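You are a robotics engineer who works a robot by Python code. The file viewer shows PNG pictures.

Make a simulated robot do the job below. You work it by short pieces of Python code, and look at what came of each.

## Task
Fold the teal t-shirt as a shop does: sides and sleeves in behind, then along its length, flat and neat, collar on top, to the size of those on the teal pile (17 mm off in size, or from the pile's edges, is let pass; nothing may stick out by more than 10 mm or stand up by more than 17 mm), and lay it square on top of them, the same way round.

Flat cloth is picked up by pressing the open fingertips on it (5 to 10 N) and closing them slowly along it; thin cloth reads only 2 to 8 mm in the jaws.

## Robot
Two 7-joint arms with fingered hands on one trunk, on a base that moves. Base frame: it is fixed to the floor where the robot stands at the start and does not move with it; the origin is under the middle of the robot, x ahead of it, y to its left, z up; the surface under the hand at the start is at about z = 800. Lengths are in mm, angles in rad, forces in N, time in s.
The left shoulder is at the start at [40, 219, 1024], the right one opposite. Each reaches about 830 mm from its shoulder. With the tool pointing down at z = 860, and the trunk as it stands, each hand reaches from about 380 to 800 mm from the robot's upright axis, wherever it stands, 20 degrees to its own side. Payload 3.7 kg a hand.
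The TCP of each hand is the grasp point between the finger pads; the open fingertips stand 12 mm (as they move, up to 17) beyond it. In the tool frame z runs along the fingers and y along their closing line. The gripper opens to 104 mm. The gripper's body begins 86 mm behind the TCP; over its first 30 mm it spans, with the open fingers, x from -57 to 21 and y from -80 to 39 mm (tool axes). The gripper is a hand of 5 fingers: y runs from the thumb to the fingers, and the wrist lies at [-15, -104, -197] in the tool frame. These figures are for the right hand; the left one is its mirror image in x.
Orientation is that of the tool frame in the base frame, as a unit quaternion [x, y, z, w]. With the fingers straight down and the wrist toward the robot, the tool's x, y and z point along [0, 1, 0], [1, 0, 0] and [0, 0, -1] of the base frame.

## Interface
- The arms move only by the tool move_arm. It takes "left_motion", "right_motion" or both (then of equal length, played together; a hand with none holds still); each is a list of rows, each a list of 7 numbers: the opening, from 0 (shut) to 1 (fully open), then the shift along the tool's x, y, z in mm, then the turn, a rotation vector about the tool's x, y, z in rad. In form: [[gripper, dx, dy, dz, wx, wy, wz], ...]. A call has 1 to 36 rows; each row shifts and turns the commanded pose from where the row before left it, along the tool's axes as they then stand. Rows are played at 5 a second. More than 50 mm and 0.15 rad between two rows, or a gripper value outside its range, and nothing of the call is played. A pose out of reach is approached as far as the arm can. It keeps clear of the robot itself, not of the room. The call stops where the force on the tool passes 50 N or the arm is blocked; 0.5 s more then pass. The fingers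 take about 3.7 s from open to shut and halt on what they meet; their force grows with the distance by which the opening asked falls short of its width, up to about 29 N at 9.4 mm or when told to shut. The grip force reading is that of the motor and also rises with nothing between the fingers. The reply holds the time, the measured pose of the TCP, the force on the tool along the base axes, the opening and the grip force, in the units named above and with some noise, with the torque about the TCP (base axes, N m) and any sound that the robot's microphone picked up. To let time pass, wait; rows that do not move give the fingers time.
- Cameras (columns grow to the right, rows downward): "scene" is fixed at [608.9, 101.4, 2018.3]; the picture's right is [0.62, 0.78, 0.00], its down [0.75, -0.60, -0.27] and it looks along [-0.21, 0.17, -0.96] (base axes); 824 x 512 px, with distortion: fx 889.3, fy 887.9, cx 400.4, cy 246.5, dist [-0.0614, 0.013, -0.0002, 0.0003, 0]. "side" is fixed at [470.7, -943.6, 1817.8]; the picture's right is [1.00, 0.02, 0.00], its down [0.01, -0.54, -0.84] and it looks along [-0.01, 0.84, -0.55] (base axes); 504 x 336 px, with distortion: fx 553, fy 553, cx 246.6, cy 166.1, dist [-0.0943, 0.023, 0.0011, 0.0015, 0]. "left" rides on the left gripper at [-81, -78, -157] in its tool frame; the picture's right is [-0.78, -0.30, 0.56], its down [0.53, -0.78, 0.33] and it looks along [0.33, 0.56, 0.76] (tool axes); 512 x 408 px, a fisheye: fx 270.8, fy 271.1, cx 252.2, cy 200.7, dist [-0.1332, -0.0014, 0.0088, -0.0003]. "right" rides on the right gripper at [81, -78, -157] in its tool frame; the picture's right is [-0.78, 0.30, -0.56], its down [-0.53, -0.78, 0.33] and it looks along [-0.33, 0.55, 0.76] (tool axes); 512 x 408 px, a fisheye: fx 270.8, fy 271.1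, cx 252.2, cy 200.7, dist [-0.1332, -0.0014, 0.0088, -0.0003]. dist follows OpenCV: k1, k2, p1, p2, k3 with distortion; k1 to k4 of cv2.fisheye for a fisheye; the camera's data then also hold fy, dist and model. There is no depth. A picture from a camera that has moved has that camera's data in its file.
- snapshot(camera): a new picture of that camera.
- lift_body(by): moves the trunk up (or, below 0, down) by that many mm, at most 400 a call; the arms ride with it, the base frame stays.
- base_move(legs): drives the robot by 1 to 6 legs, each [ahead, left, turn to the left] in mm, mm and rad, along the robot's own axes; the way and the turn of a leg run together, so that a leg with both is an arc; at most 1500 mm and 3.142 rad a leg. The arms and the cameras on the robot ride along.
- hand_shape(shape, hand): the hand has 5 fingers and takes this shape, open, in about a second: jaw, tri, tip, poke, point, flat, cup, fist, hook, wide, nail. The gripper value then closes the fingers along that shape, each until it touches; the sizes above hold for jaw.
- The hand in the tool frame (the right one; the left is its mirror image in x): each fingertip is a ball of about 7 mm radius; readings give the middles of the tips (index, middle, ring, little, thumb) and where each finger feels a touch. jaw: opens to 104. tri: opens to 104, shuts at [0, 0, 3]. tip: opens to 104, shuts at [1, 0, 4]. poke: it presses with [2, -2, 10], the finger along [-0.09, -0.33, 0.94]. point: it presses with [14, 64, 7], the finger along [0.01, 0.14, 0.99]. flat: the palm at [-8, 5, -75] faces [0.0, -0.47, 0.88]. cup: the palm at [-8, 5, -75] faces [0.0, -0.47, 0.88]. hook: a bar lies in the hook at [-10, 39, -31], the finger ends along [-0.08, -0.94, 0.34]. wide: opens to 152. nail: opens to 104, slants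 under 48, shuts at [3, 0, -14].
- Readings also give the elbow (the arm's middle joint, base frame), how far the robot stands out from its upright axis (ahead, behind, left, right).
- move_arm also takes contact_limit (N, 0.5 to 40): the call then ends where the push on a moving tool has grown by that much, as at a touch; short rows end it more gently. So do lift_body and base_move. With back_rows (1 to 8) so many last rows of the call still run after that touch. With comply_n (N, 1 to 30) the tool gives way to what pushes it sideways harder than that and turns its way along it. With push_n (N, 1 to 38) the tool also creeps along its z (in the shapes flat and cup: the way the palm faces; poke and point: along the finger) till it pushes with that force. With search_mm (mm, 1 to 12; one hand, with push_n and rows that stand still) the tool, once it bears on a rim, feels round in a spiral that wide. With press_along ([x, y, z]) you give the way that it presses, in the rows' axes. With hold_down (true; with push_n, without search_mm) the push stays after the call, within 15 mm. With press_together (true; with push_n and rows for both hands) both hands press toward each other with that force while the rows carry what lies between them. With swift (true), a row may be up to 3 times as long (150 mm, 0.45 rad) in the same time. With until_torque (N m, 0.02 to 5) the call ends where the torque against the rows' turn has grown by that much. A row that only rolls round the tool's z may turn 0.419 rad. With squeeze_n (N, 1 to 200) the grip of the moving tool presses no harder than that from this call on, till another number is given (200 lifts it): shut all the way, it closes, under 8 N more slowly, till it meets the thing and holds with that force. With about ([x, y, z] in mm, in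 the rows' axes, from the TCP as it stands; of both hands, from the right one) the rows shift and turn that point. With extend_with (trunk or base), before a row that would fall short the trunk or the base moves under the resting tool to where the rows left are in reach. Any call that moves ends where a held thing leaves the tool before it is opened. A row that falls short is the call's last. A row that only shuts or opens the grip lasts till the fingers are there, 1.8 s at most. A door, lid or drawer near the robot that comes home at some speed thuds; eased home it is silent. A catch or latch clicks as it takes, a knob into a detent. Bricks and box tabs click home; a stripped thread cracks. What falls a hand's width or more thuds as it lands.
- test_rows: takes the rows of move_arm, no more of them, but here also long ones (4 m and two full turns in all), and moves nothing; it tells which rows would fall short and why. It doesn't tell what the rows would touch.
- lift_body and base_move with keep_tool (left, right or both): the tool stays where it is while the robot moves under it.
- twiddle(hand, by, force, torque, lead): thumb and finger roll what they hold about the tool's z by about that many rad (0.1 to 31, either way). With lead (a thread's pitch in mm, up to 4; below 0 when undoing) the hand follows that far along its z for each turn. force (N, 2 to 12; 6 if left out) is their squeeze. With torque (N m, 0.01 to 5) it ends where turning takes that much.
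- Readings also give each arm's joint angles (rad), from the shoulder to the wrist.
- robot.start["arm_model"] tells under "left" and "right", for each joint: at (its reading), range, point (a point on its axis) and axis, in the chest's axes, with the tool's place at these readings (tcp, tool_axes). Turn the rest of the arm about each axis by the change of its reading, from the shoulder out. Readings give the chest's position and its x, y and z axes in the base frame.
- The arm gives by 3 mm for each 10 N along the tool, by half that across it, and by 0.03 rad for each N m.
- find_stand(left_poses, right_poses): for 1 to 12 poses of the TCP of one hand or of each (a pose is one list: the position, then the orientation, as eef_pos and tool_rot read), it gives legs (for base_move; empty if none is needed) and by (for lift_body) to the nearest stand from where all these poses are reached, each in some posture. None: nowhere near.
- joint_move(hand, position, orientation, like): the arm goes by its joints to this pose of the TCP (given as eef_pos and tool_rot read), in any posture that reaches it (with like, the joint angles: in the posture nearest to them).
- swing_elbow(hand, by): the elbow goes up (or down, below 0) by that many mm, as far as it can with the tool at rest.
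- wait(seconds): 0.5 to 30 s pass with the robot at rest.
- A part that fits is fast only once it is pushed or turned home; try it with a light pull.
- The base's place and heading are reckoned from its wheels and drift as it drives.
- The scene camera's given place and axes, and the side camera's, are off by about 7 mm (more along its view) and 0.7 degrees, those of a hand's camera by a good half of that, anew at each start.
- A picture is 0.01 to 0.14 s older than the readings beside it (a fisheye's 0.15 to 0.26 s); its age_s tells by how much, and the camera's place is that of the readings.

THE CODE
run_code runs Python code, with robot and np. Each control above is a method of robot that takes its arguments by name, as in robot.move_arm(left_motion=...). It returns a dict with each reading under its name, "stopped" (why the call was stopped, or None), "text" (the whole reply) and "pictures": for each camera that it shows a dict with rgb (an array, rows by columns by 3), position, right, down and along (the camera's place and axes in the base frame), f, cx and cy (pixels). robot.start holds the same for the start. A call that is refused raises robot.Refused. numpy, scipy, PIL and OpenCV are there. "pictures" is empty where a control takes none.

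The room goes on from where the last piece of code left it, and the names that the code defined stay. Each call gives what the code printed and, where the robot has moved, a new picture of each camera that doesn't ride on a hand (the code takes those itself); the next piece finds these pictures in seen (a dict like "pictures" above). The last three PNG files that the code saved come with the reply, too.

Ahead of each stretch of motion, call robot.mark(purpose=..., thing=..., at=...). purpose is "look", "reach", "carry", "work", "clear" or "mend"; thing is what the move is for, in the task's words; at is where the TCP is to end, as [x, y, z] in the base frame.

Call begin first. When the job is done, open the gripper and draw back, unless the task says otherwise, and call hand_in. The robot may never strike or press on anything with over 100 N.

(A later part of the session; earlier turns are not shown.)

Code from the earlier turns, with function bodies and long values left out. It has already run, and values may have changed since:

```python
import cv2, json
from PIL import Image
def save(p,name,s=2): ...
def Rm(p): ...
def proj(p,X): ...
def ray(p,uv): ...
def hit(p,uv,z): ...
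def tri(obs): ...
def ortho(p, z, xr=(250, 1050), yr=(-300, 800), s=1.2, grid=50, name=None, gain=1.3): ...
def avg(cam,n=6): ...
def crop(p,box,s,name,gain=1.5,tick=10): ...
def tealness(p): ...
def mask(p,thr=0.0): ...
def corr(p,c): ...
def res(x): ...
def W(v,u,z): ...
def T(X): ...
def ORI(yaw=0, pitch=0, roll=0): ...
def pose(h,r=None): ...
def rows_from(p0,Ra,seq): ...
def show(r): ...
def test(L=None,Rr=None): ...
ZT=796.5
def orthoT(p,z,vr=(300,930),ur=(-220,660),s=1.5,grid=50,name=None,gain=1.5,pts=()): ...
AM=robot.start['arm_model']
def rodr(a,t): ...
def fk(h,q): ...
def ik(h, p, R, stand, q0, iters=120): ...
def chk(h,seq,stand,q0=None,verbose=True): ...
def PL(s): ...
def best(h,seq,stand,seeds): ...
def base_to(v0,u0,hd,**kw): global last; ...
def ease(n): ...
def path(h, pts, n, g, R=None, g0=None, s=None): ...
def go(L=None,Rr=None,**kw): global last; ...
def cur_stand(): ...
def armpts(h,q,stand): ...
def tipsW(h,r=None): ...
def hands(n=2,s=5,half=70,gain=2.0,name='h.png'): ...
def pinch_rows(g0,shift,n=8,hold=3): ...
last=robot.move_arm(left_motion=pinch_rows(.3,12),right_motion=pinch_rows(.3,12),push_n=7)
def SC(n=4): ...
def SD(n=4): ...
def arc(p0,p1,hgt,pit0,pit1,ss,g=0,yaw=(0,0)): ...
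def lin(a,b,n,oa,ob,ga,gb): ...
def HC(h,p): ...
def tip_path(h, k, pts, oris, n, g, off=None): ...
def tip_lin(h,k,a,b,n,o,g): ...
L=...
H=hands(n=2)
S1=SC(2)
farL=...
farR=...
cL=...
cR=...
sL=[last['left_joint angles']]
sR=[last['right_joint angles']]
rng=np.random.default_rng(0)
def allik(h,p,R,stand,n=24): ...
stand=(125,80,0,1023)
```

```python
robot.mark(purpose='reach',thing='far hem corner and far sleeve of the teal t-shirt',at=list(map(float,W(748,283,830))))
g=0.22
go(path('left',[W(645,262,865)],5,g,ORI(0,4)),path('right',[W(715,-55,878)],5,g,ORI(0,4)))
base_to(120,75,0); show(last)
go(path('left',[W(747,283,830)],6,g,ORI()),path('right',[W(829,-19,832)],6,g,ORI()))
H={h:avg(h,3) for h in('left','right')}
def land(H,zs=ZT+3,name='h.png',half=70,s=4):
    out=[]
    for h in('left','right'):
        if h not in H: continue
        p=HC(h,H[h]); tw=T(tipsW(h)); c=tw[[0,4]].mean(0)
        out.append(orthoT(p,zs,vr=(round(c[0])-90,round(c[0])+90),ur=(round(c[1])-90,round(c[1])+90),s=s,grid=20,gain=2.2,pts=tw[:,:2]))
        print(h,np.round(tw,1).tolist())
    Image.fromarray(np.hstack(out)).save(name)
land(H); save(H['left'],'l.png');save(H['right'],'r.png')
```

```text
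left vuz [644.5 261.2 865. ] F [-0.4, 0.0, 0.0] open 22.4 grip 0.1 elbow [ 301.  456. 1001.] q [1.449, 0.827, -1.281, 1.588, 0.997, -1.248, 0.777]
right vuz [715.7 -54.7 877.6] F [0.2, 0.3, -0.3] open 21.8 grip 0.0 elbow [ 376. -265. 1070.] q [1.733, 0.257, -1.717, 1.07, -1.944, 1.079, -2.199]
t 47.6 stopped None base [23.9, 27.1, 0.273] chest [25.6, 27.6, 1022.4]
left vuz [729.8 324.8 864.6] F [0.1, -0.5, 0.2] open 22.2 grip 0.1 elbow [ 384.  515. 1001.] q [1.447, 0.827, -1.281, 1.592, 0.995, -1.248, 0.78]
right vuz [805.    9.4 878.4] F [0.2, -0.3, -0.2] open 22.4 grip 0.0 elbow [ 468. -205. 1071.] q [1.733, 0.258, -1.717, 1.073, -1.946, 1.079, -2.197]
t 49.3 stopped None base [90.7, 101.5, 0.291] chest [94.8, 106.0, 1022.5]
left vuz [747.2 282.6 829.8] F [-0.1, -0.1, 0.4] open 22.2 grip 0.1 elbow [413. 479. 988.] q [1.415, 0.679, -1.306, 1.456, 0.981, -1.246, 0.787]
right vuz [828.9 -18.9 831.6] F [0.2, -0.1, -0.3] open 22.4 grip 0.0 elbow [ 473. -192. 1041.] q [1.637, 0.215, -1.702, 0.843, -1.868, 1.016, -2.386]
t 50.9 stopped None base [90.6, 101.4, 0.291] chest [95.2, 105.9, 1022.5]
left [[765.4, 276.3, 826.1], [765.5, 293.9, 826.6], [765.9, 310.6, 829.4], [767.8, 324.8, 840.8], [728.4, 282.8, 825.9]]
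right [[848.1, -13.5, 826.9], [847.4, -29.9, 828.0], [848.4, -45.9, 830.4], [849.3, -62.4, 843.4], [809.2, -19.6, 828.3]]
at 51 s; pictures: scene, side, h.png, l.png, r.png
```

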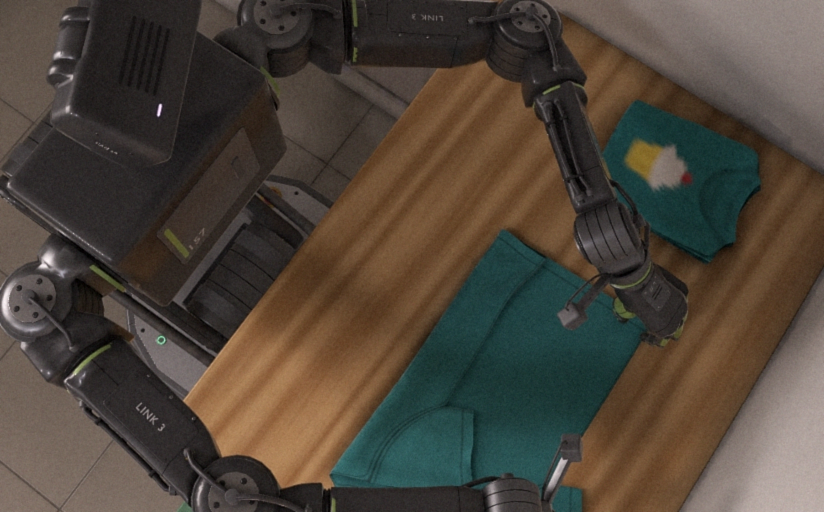

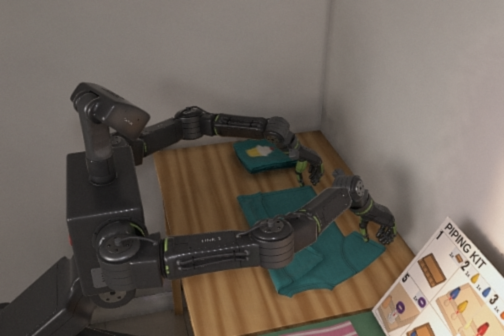

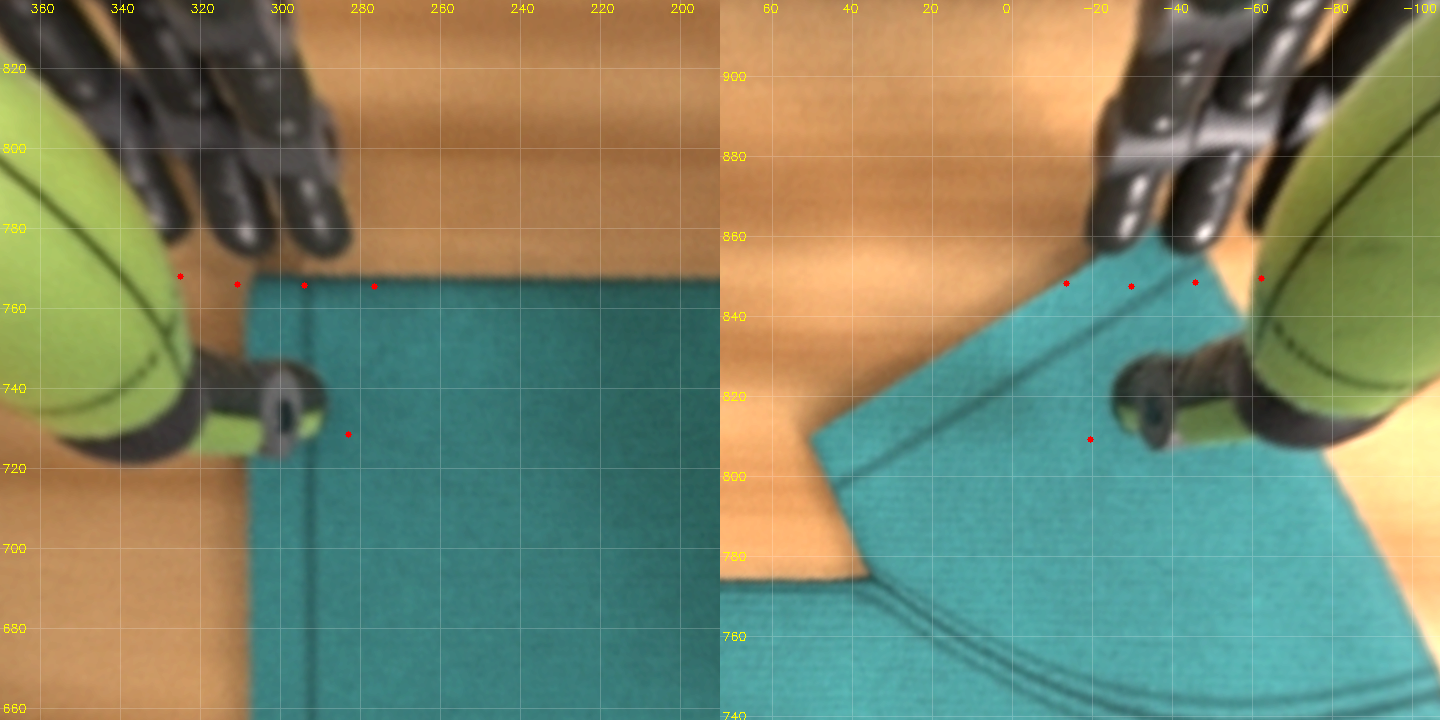

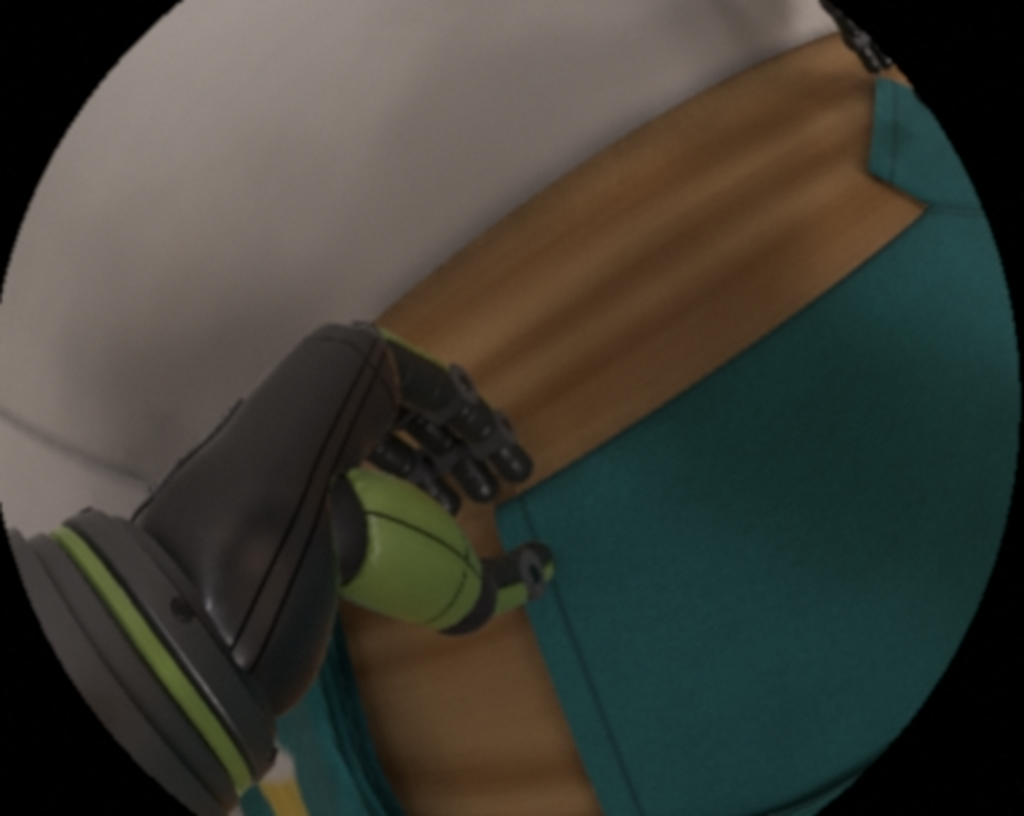

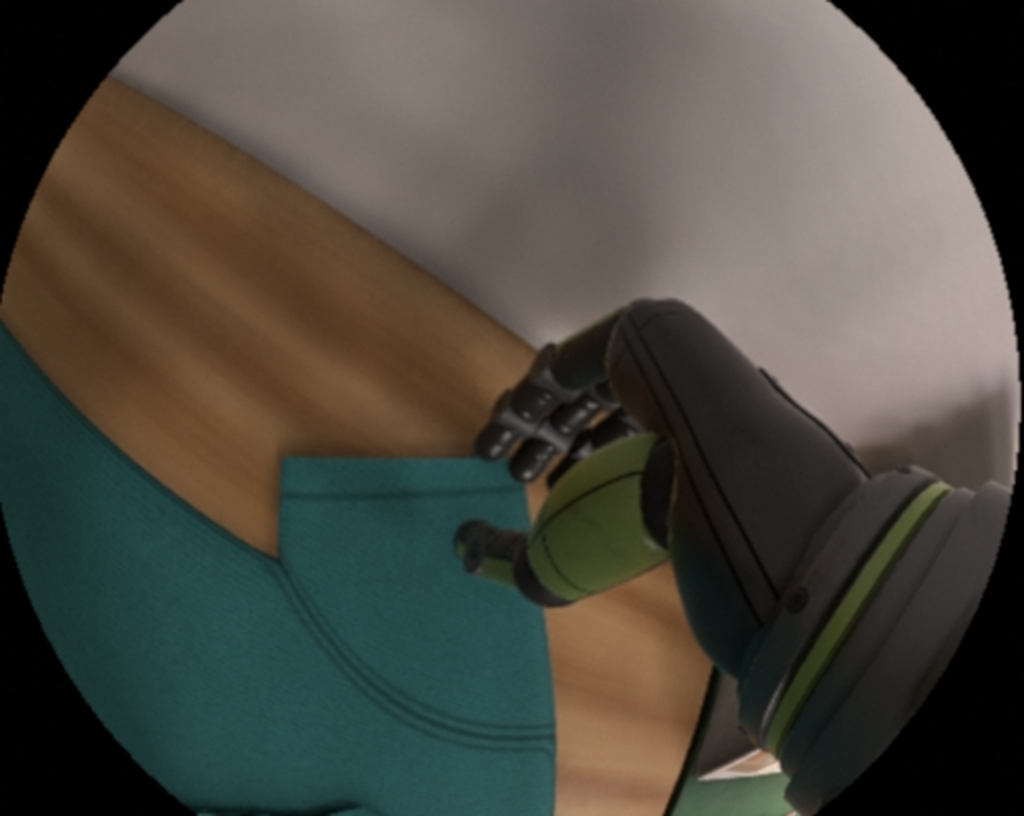

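```python
go(path('left',[W(746.5,283,817)],3,g,ORI()),path('right',[W(831,-28,819)],3,g,ORI()))
last=robot.move_arm(left_motion=[[g,0,0,0,0,0,0]]*5,right_motion=[[g,0,0,0,0,0,0]]*5,push_n=7); show(last)
H=hands(n=1,name='h0.png')
robot.mark(purpose='work',thing='pinch the far side of the teal t-shirt',at=list(map(float,W(733,283,810))))
last=robot.move_arm(left_motion=pinch_rows(g,-13,n=7),right_motion=pinch_rows(g,-13,n=7),push_n=7); show(last); print(last['left_fingertips'],last['right_fingertips'])
H=hands(n=1)
S1=SC(2); orthoT(S1,ZT+5,vr=(400,900),ur=(-220,400),name='o1.png',s=2,gain=1.7,grid=25)
```

```text
left vuz [746.5 283.2 816.6] F [0.0, 0.1, 0.4] open 22.2 grip 0.0 elbow [412. 478. 982.] q [1.393, 0.679, -1.309, 1.452, 0.969, -1.229, 0.785]
right vuz [831.3 -28.  818.8] F [0.4, 0.0, -0.3] open 22.4 grip 0.1 elbow [ 473. -195. 1035.] q [1.62, 0.227, -1.714, 0.845, -1.885, 0.995, -2.375]
t 52.4 stopped None base [90.6, 101.4, 0.291] chest [95.2, 105.8, 1022.5]
left vuz [746.2 282.7 809.2] F [-0.9, 0.5, 7.0] open 22.9 grip 0.1 elbow [412. 478. 978.] q [1.375, 0.677, -1.311, 1.445, 0.958, -1.211, 0.787]
right vuz [830.9 -27.2 810.3] F [0.2, -0.4, 6.3] open 23.1 grip 0.1 elbow [ 474. -193. 1030.] q [1.602, 0.22, -1.719, 0.834, -1.894, 0.974, -2.372]
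t 53.8 stopped None base [90.6, 101.4, 0.291] chest [93.5, 105.0, 1022.4]
left vuz [733.3 281.7 808.6] F [0.8, -1.1, 7.4] open 1.5 grip 29.4 elbow [406. 486. 976.] q [1.361, 0.709, -1.307, 1.518, 0.941, -1.223, 0.826]
right vuz [818.1 -27.7 810.4] F [1.4, -0.1, 6.7] open 0.0 grip 29.3 elbow [ 470. -209. 1034.] q [1.614, 0.269, -1.733, 0.949, -1.927, 0.99, -2.293]
t 56.3 stopped None base [90.6, 101.4, 0.289] chest [93.4, 104.7, 1022.5]
[[-11.8, 8.2, 4.5], [12.5, 7.2, 2.9], [28.1, 4.3, 0.7], [43.4, 5.5, -11.2], [-1.0, 2.0, -1.1]] [[7.6, 5.5, 5.7], [-10.5, -0.4, 4.1], [-28.0, -0.9, -0.5], [-42.5, 1.6, -12.2], [-0.5, 2.6, 2.0]]
at 57 s; pictures: scene, side, h0.png, h.png, o1.png
```

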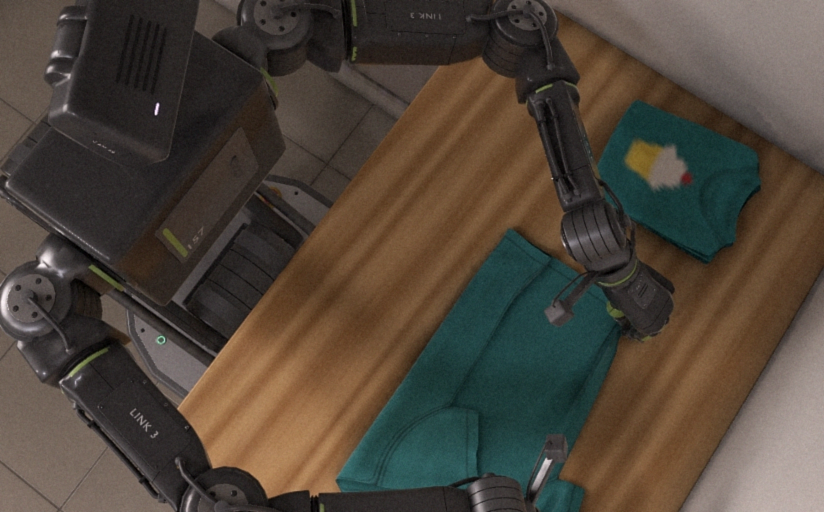

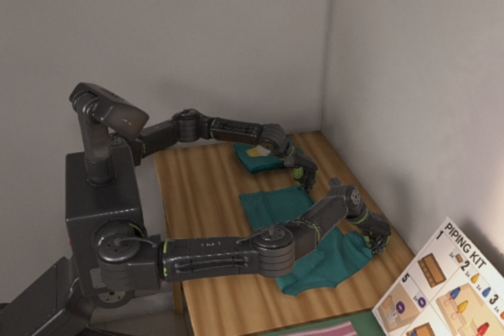

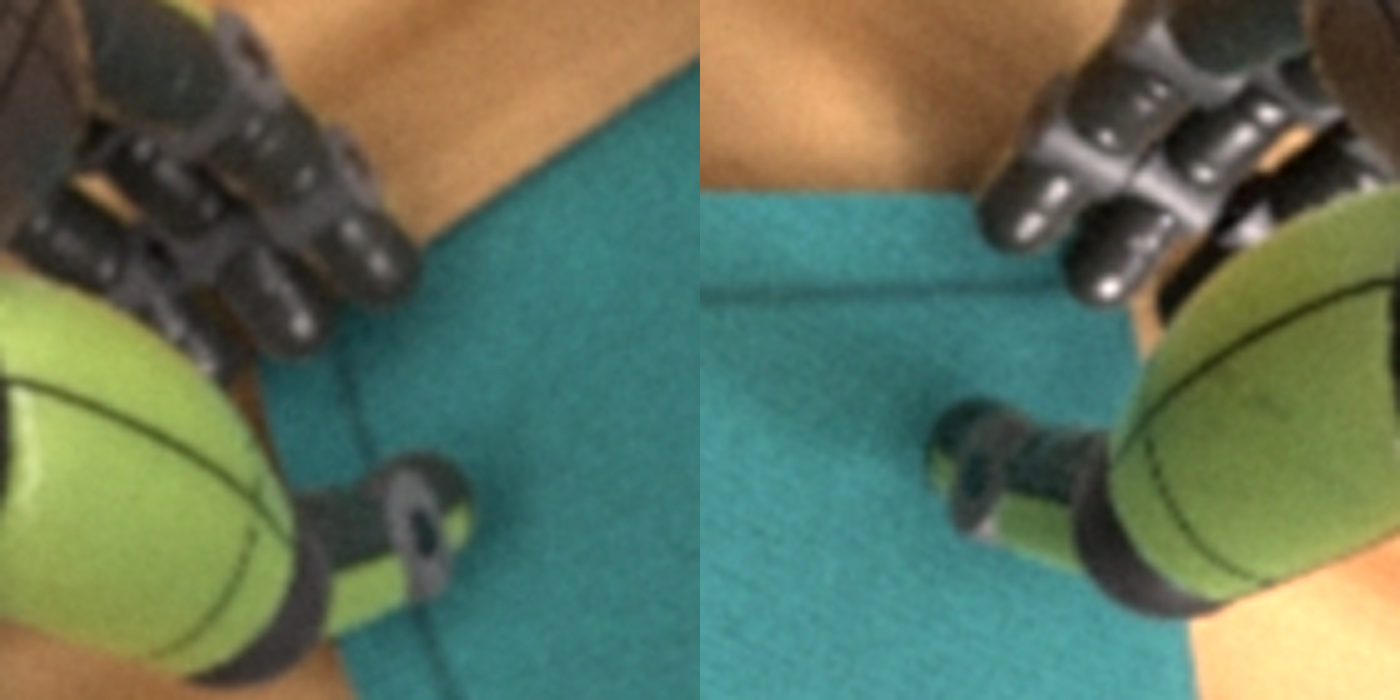

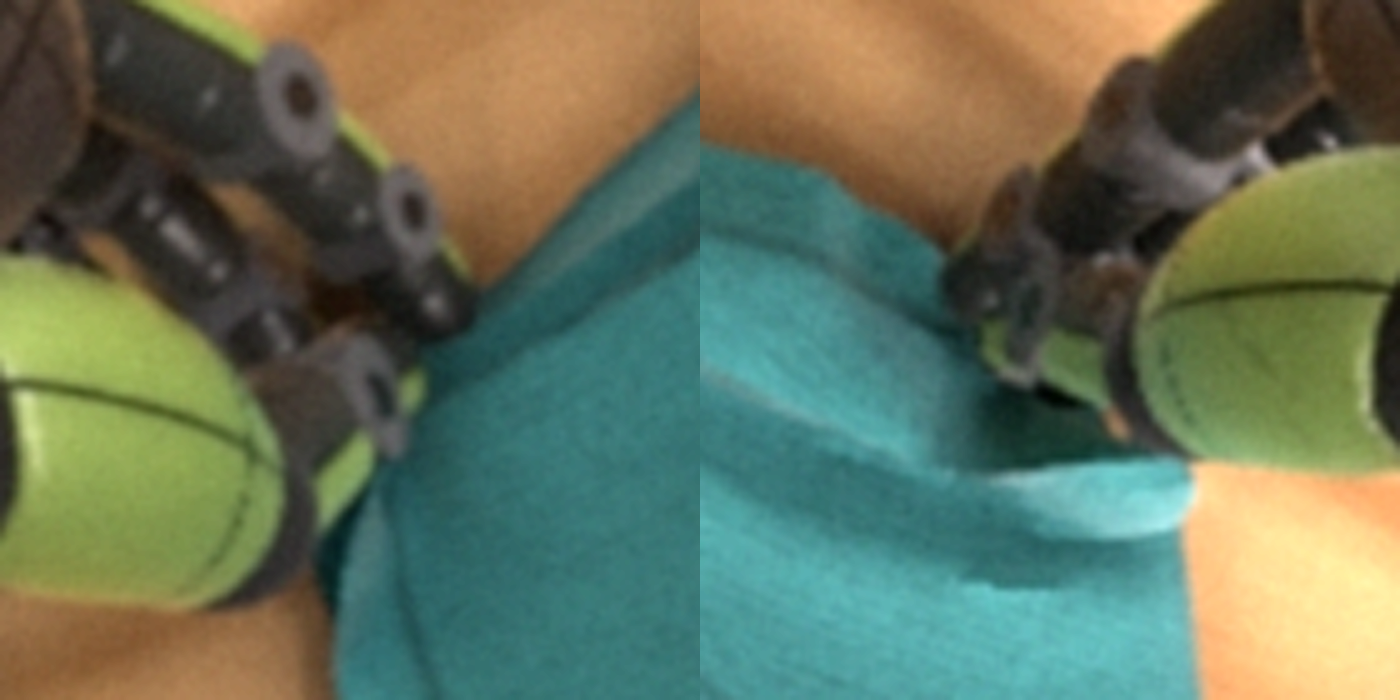

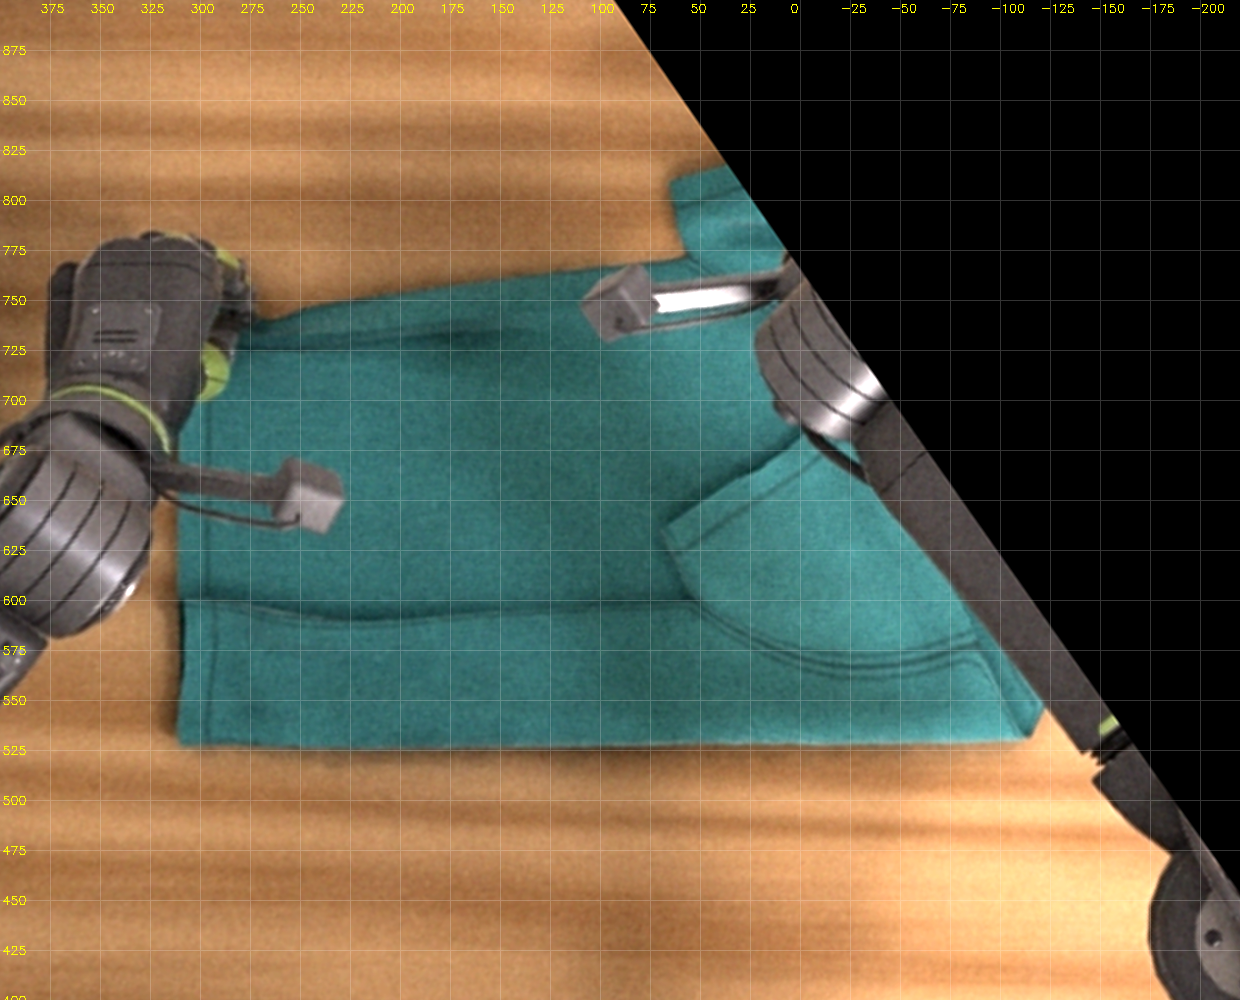

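```python
aL=((733.3,282,809),(671,282,821),32,0,22); aR=((818,-27.7,811),(598,-27.7,826),92,0,22)
robot.mark(purpose='work',thing='fold the far side and sleeve of the teal t-shirt in',at=list(map(float,W(598,-28,826))))
ss=np.arange(1,6)/5*0.2
go(arc(*aL,ss),arc(*aR,ss))
H=hands(n=1); save(H['left'],'l.png');save(H['right'],'r.png')
```

```text
left vuz [727.2 283.6 824.2] F [0.2, -0.2, 0.4] open 1.1 grip 29.1 elbow [396. 499. 978.] q [1.363, 0.757, -1.295, 1.625, 0.88, -1.23, 0.888]
right vuz [797.2 -27.1 862.1] F [0.3, 0.2, -0.2] open 0.0 grip 2.8 elbow [ 460. -240. 1064.] q [1.717, 0.37, -1.731, 1.185, -1.977, 1.058, -2.171]
t 59.2 stopped None base [90.6, 101.4, 0.291] chest [95.2, 105.7, 1022.3]
at 60 s; pictures: scene, side, h.png, l.png, r.png
```

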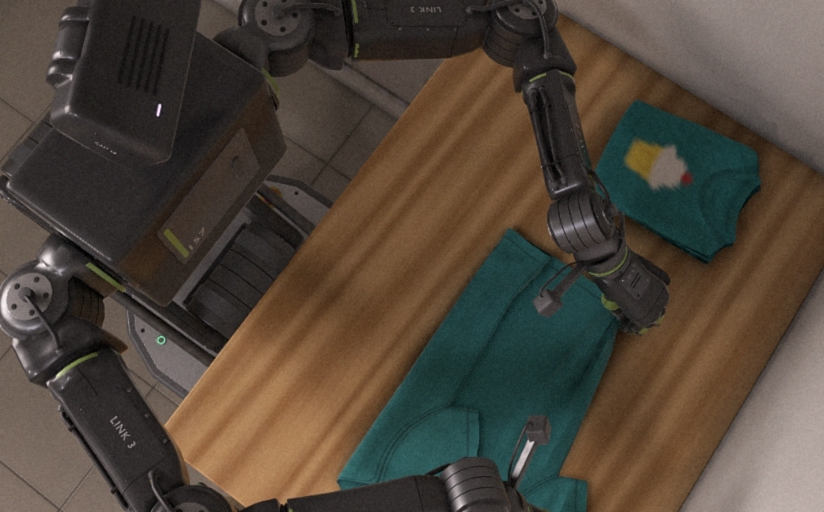

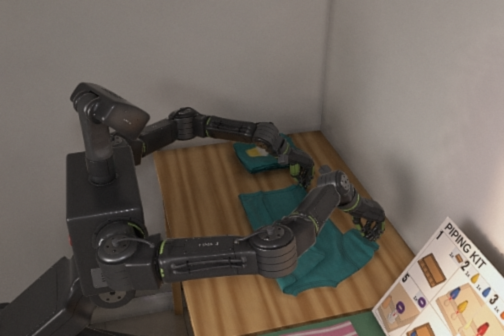

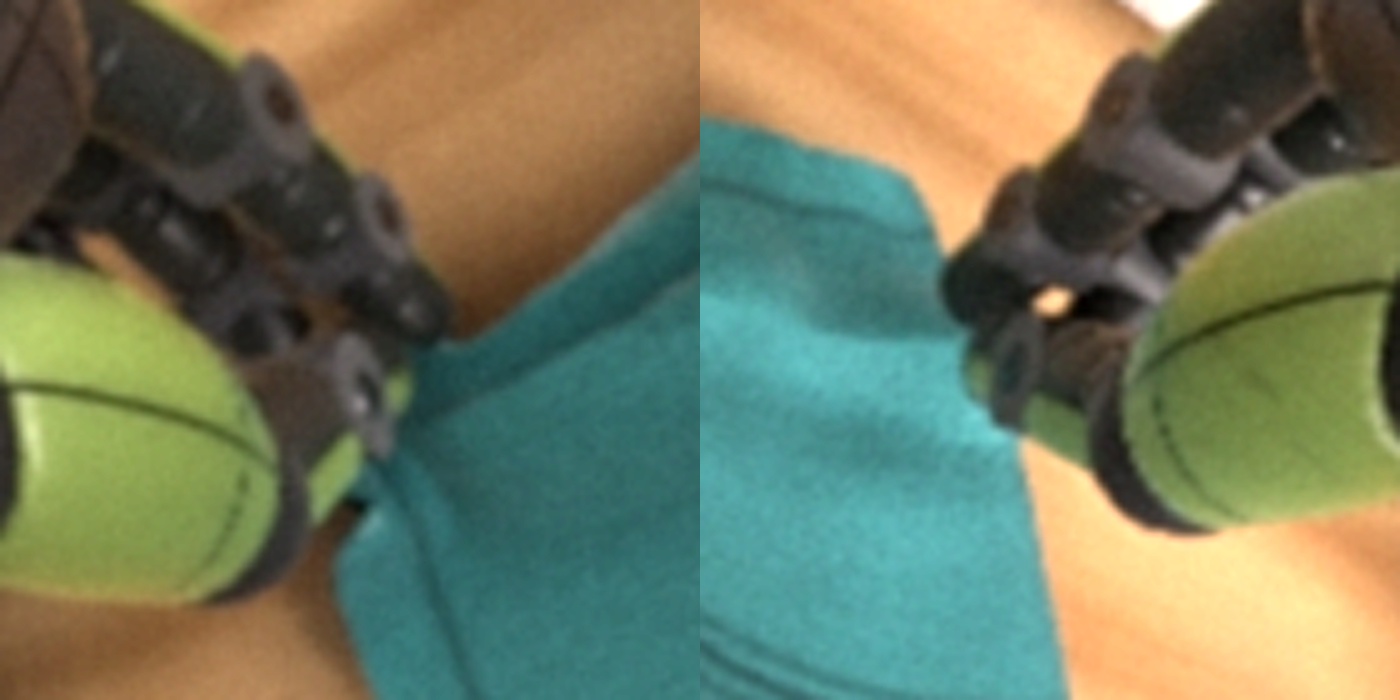

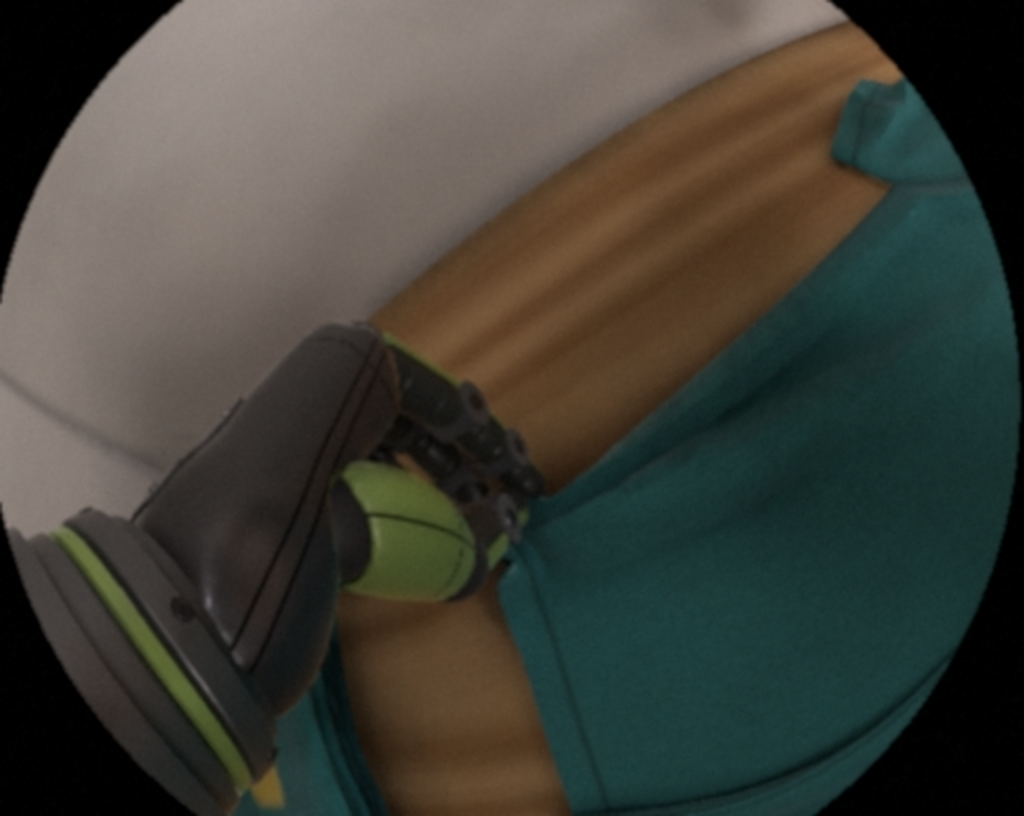

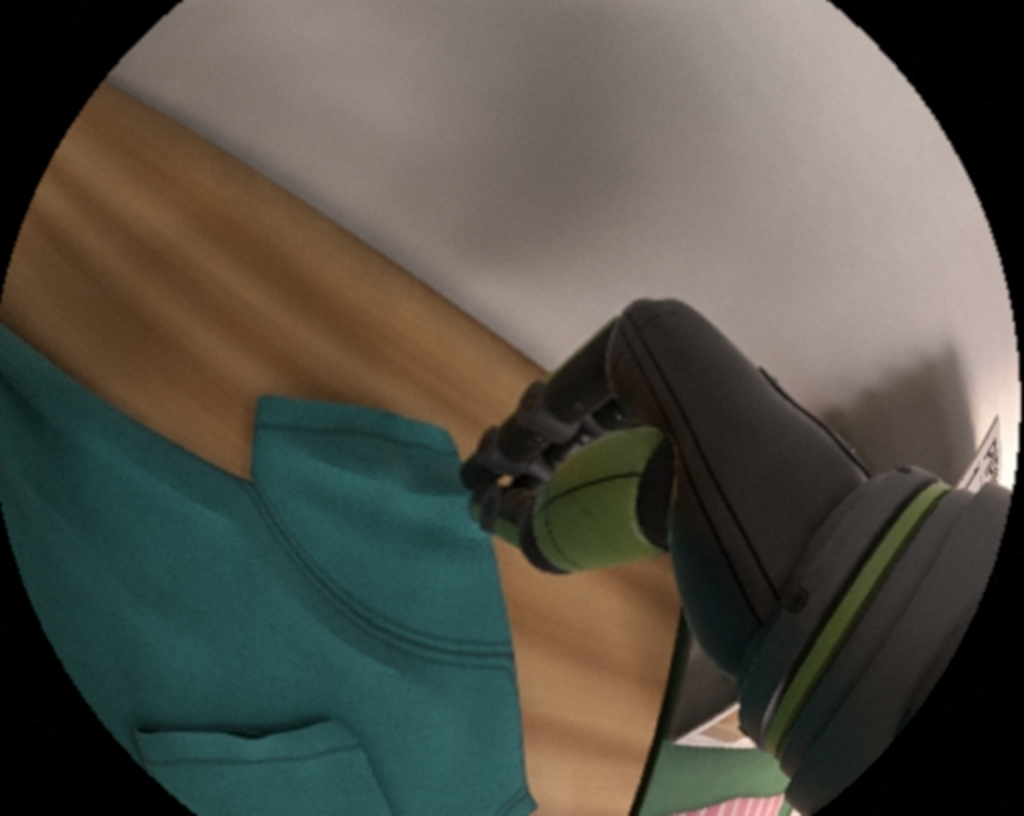

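```python
H={'right':avg('right',3)}; land(H,zs=ZT+4,s=5)
D1=SD(3); crop(D1,(300,200,400,290),8,'s.png',2.0)
```

```text
right [[803.1, -19.5, 856.8], [800.7, -39.2, 858.3], [800.0, -54.6, 862.5], [803.1, -69.9, 874.6], [793.7, -27.8, 860.2]]
at 60 s; pictures: h.png, s.png
```

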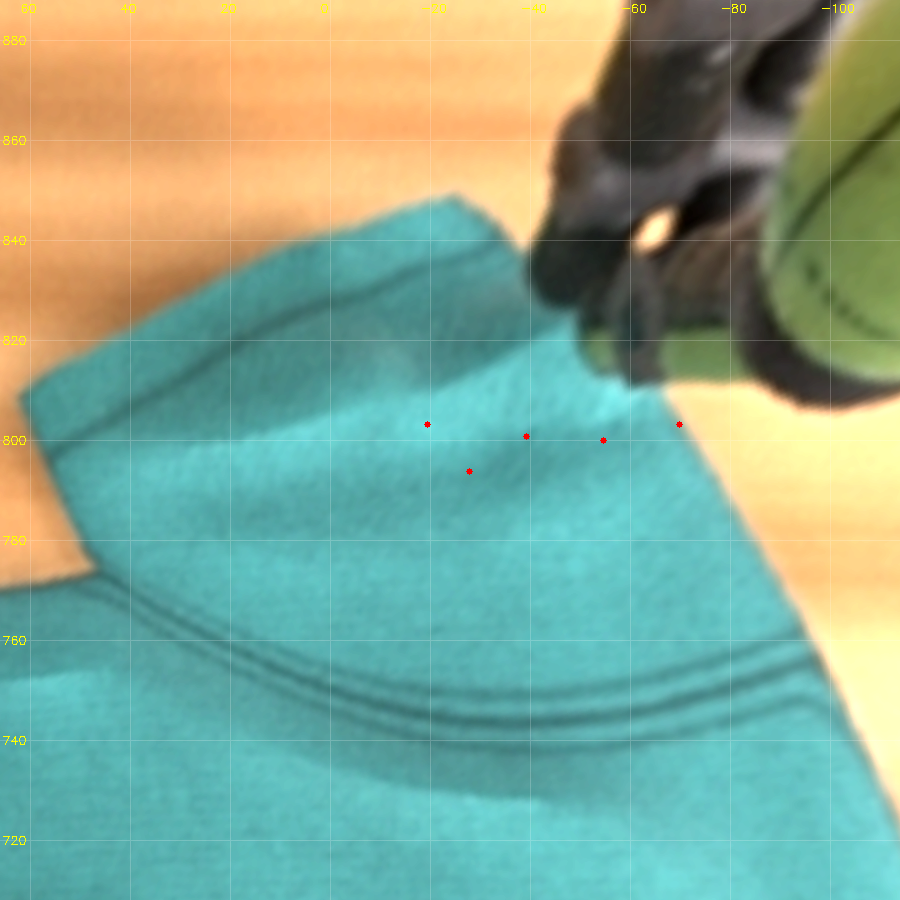

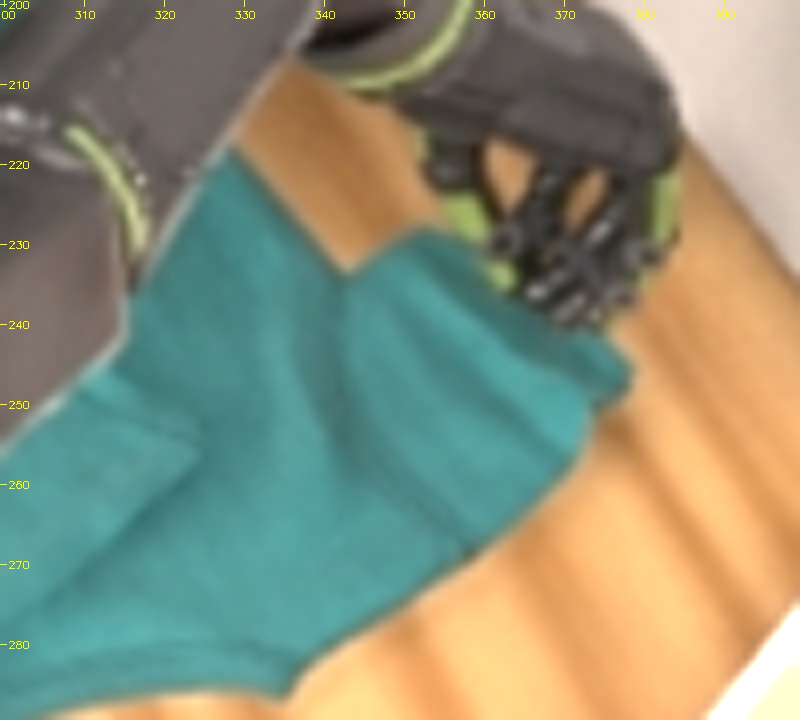

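```python
robot.mark(purpose='mend',thing='far sleeve, missed by the first pinch',at=list(map(float,W(814,-16,811))))
g=0.32
go(None,path('right',[W(812,-18,845),W(814,-16,822)],7,g,ORI()))
last=robot.move_arm(right_motion=[[g,0,0,0,0,0,0]]*6,push_n=7); show(last)
H=hands(n=1,name='h0.png')
last=robot.move_arm(right_motion=pinch_rows(g,-11,n=9),push_n=7); show(last); print(last['left_fingertips'],last['right_fingertips'])
H=hands(n=1)
```

```text
left vuz [727.  283.5 824.3] F [0.1, -0.4, 0.3] open 1.1 grip 29.5 elbow [396. 499. 978.] q [1.363, 0.757, -1.295, 1.625, 0.88, -1.232, 0.888]
right vuz [814.1 -16.5 821.5] F [0.4, -0.4, -0.4] open 33.7 grip 0.1 elbow [ 470. -207. 1041.] q [1.637, 0.262, -1.726, 0.97, -1.915, 1.019, -2.286]
t 61.4 stopped None base [90.6, 101.4, 0.291] chest [95.1, 105.7, 1022.3]
left vuz [726.4 283.9 824.7] F [0.0, -0.2, 0.4] open 1.1 grip 28.7 elbow [396. 497. 978.] q [1.363, 0.756, -1.295, 1.621, 0.88, -1.23, 0.887]
right vuz [813.8 -16.  810.2] F [-0.4, -0.5, 8.5] open 32.3 grip 0.0 elbow [ 471. -204. 1035.] q [1.618, 0.253, -1.733, 0.955, -1.923, 1.004, -2.285]
t 63.1 stopped None base [90.6, 101.4, 0.291] chest [93.8, 105.5, 1022.4]
left vuz [726.3 284.2 824.8] F [0.2, 0.1, 0.1] open 1.1 grip 29.1 elbow [396. 498. 978.] q [1.363, 0.756, -1.295, 1.621, 0.88, -1.23, 0.887]
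right vuz [803.1 -15.7 809.7] F [-0.4, -1.5, 7.8] open 4.8 grip 29.4 elbow [ 469. -215. 1037.] q [1.627, 0.288, -1.744, 1.042, -1.951, 1.014, -2.224]
t 66.0 stopped None base [90.6, 101.5, 0.291] chest [93.7, 105.7, 1022.4]
[[-7.7, 9.5, 4.1], [12.1, 8.1, 4.2], [28.1, 2.7, 1.1], [42.7, 5.7, -12.3], [1.4, 2.7, -0.5]] [[5.7, 10.4, 3.9], [-11.9, 11.1, 3.8], [-28.1, 6.4, -0.3], [-42.8, 7.0, -12.4], [-0.8, 1.4, -1.5]]
at 66 s; pictures: scene, side, h0.png, h.png
```

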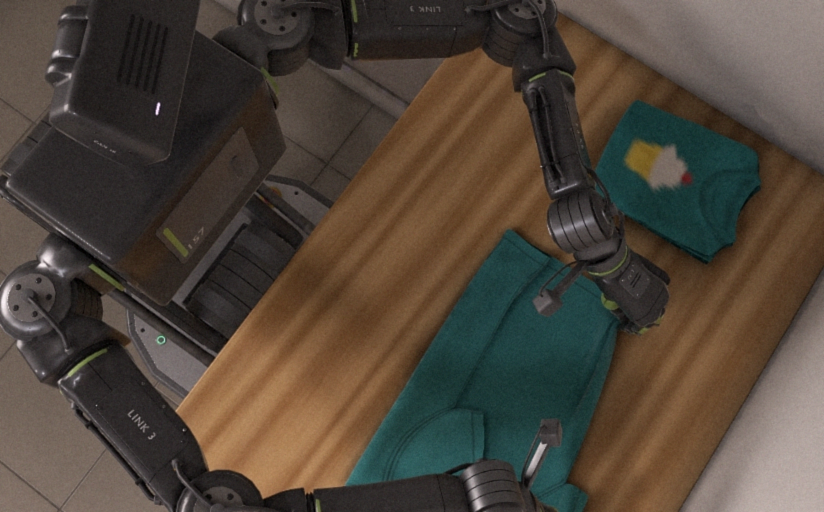

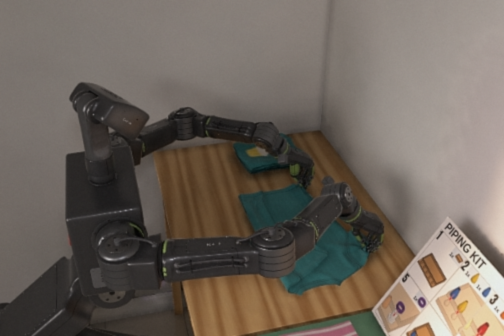

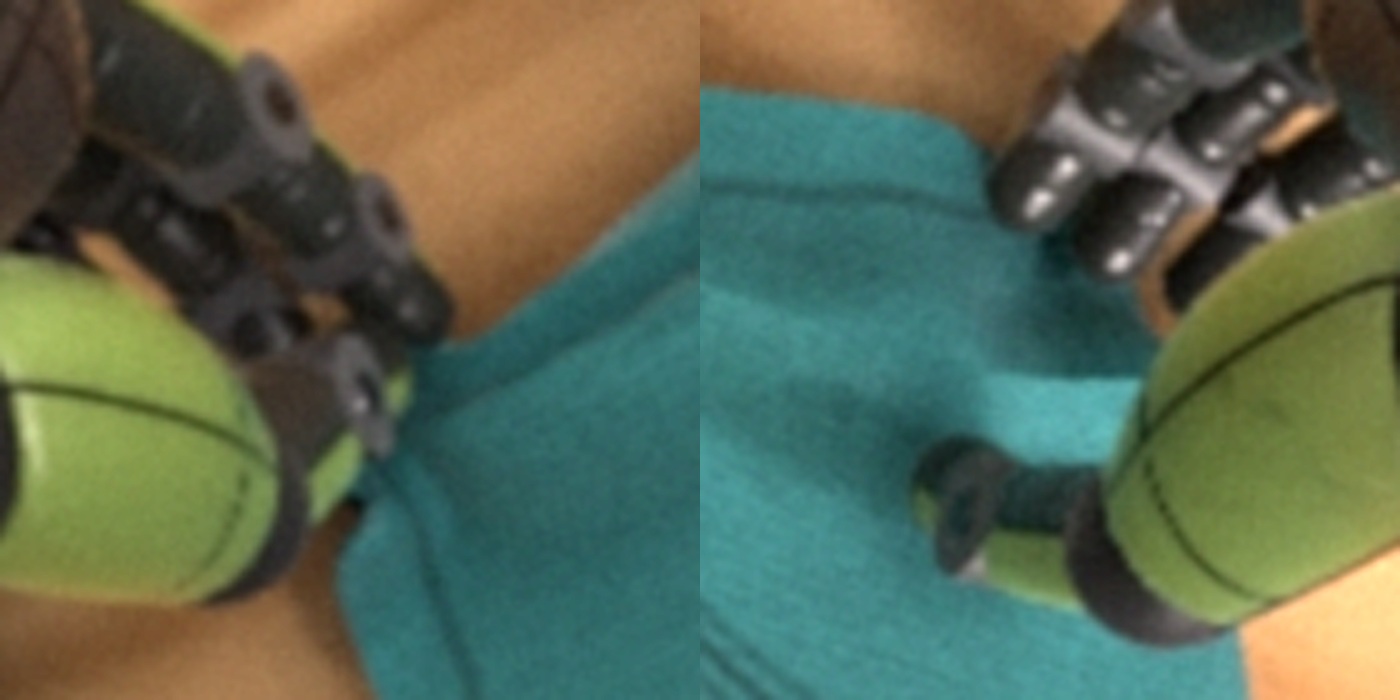

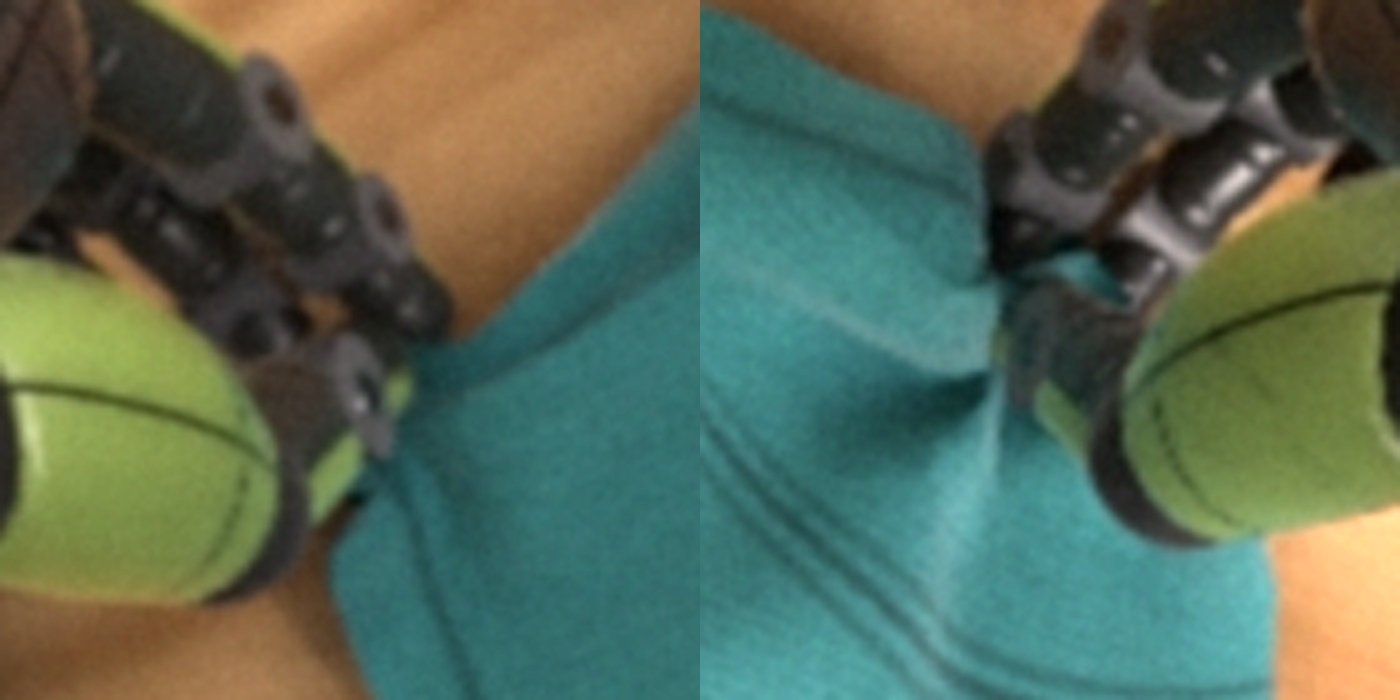

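```python
def vedge(p,z,us,v0,v1,sign=+1):
    # position of teal/wood transition along v at given u's (sign +1: wood->teal with growing v)
    out=[]
    for u in us:
        vs=np.arange(v0,v1,0.5); acc=0
        for du in(-3,0,3):
            X=np.array([W(v,u+du,z) for v in vs]); uv=proj(p,X).astype(np.float32)
            c=cv2.remap(np.asarray(p['rgb']).astype(np.float32),uv[None,:,0],uv[None,:,1],cv2.INTER_LINEAR)[0]
            acc=acc+(c[:,1]-c[:,0])/(c[:,1]+c[:,0]+1)
        t=acc/3; idx=np.where((sign*t[:-1]<0)&(sign*t[1:]>=0))[0]
        out.append(round(float(vs[idx[0] if sign>0 else idx[-1]]),1) if len(idx) else None)
    return out
US=[295,250,200,150,100,50,0,-50,-90]
S1=SC(2); print(vedge(S1,ZT+5,US,480,600))
robot.mark(purpose='work',thing='fold the far side and sleeve of the teal t-shirt in',at=list(map(float,W(625,-16,826))))
aL=((733.3,283,809),(672,283,821),32,0,22); aR=((803,-16,811),(625,-16,827),78,0,22)
ss=np.arange(1,21)/20
go(arc(*aL,0.2+0.8*np.clip((ss-0.2)/0.8,0,1)),arc(*aR,ss))
H=hands(n=1); save(H['left'],'l.png');save(H['right'],'r.png')
S1=SC(2); orthoT(S1,ZT+5,vr=(400,850),ur=(-220,400),name='o1.png',s=2,gain=1.7,grid=25)
print(vedge(S1,ZT+5,US,480,600)); print(vedge(S1,ZT+5,US,650,780,-1))
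```

```text
[526.0, 525.0, 526.0, 528.0, 530.0, 533.5, 536.0, 539.0, 541.5]
left vuz [672.7 281.4 821. ] F [0.9, -0.6, 0.4] open 0.9 grip 28.7 elbow [342. 543. 955.] q [1.196, 0.96, -1.314, 2.063, 0.41, -1.169, 1.248]
right vuz [624.6 -16.6 823.4] F [0.3, -0.3, -0.2] open 2.2 grip 29.1 elbow [ 428. -314. 1044.] q [1.674, 0.625, -1.881, 2.175, -2.684, 1.428, -1.361]
t 71.5 stopped None base [90.6, 101.4, 0.291] chest [94.0, 105.1, 1022.2]
[535.0, 527.0, 525.5, 527.5, 530.0, 533.5, 512.0, None, 541.5]
[701.5, 699.5, 699.5, 700.5, 701.0, 703.0, 705.5, 699.0, None]
at 74 s; pictures: scene, side, l.png, r.png, o1.png
```

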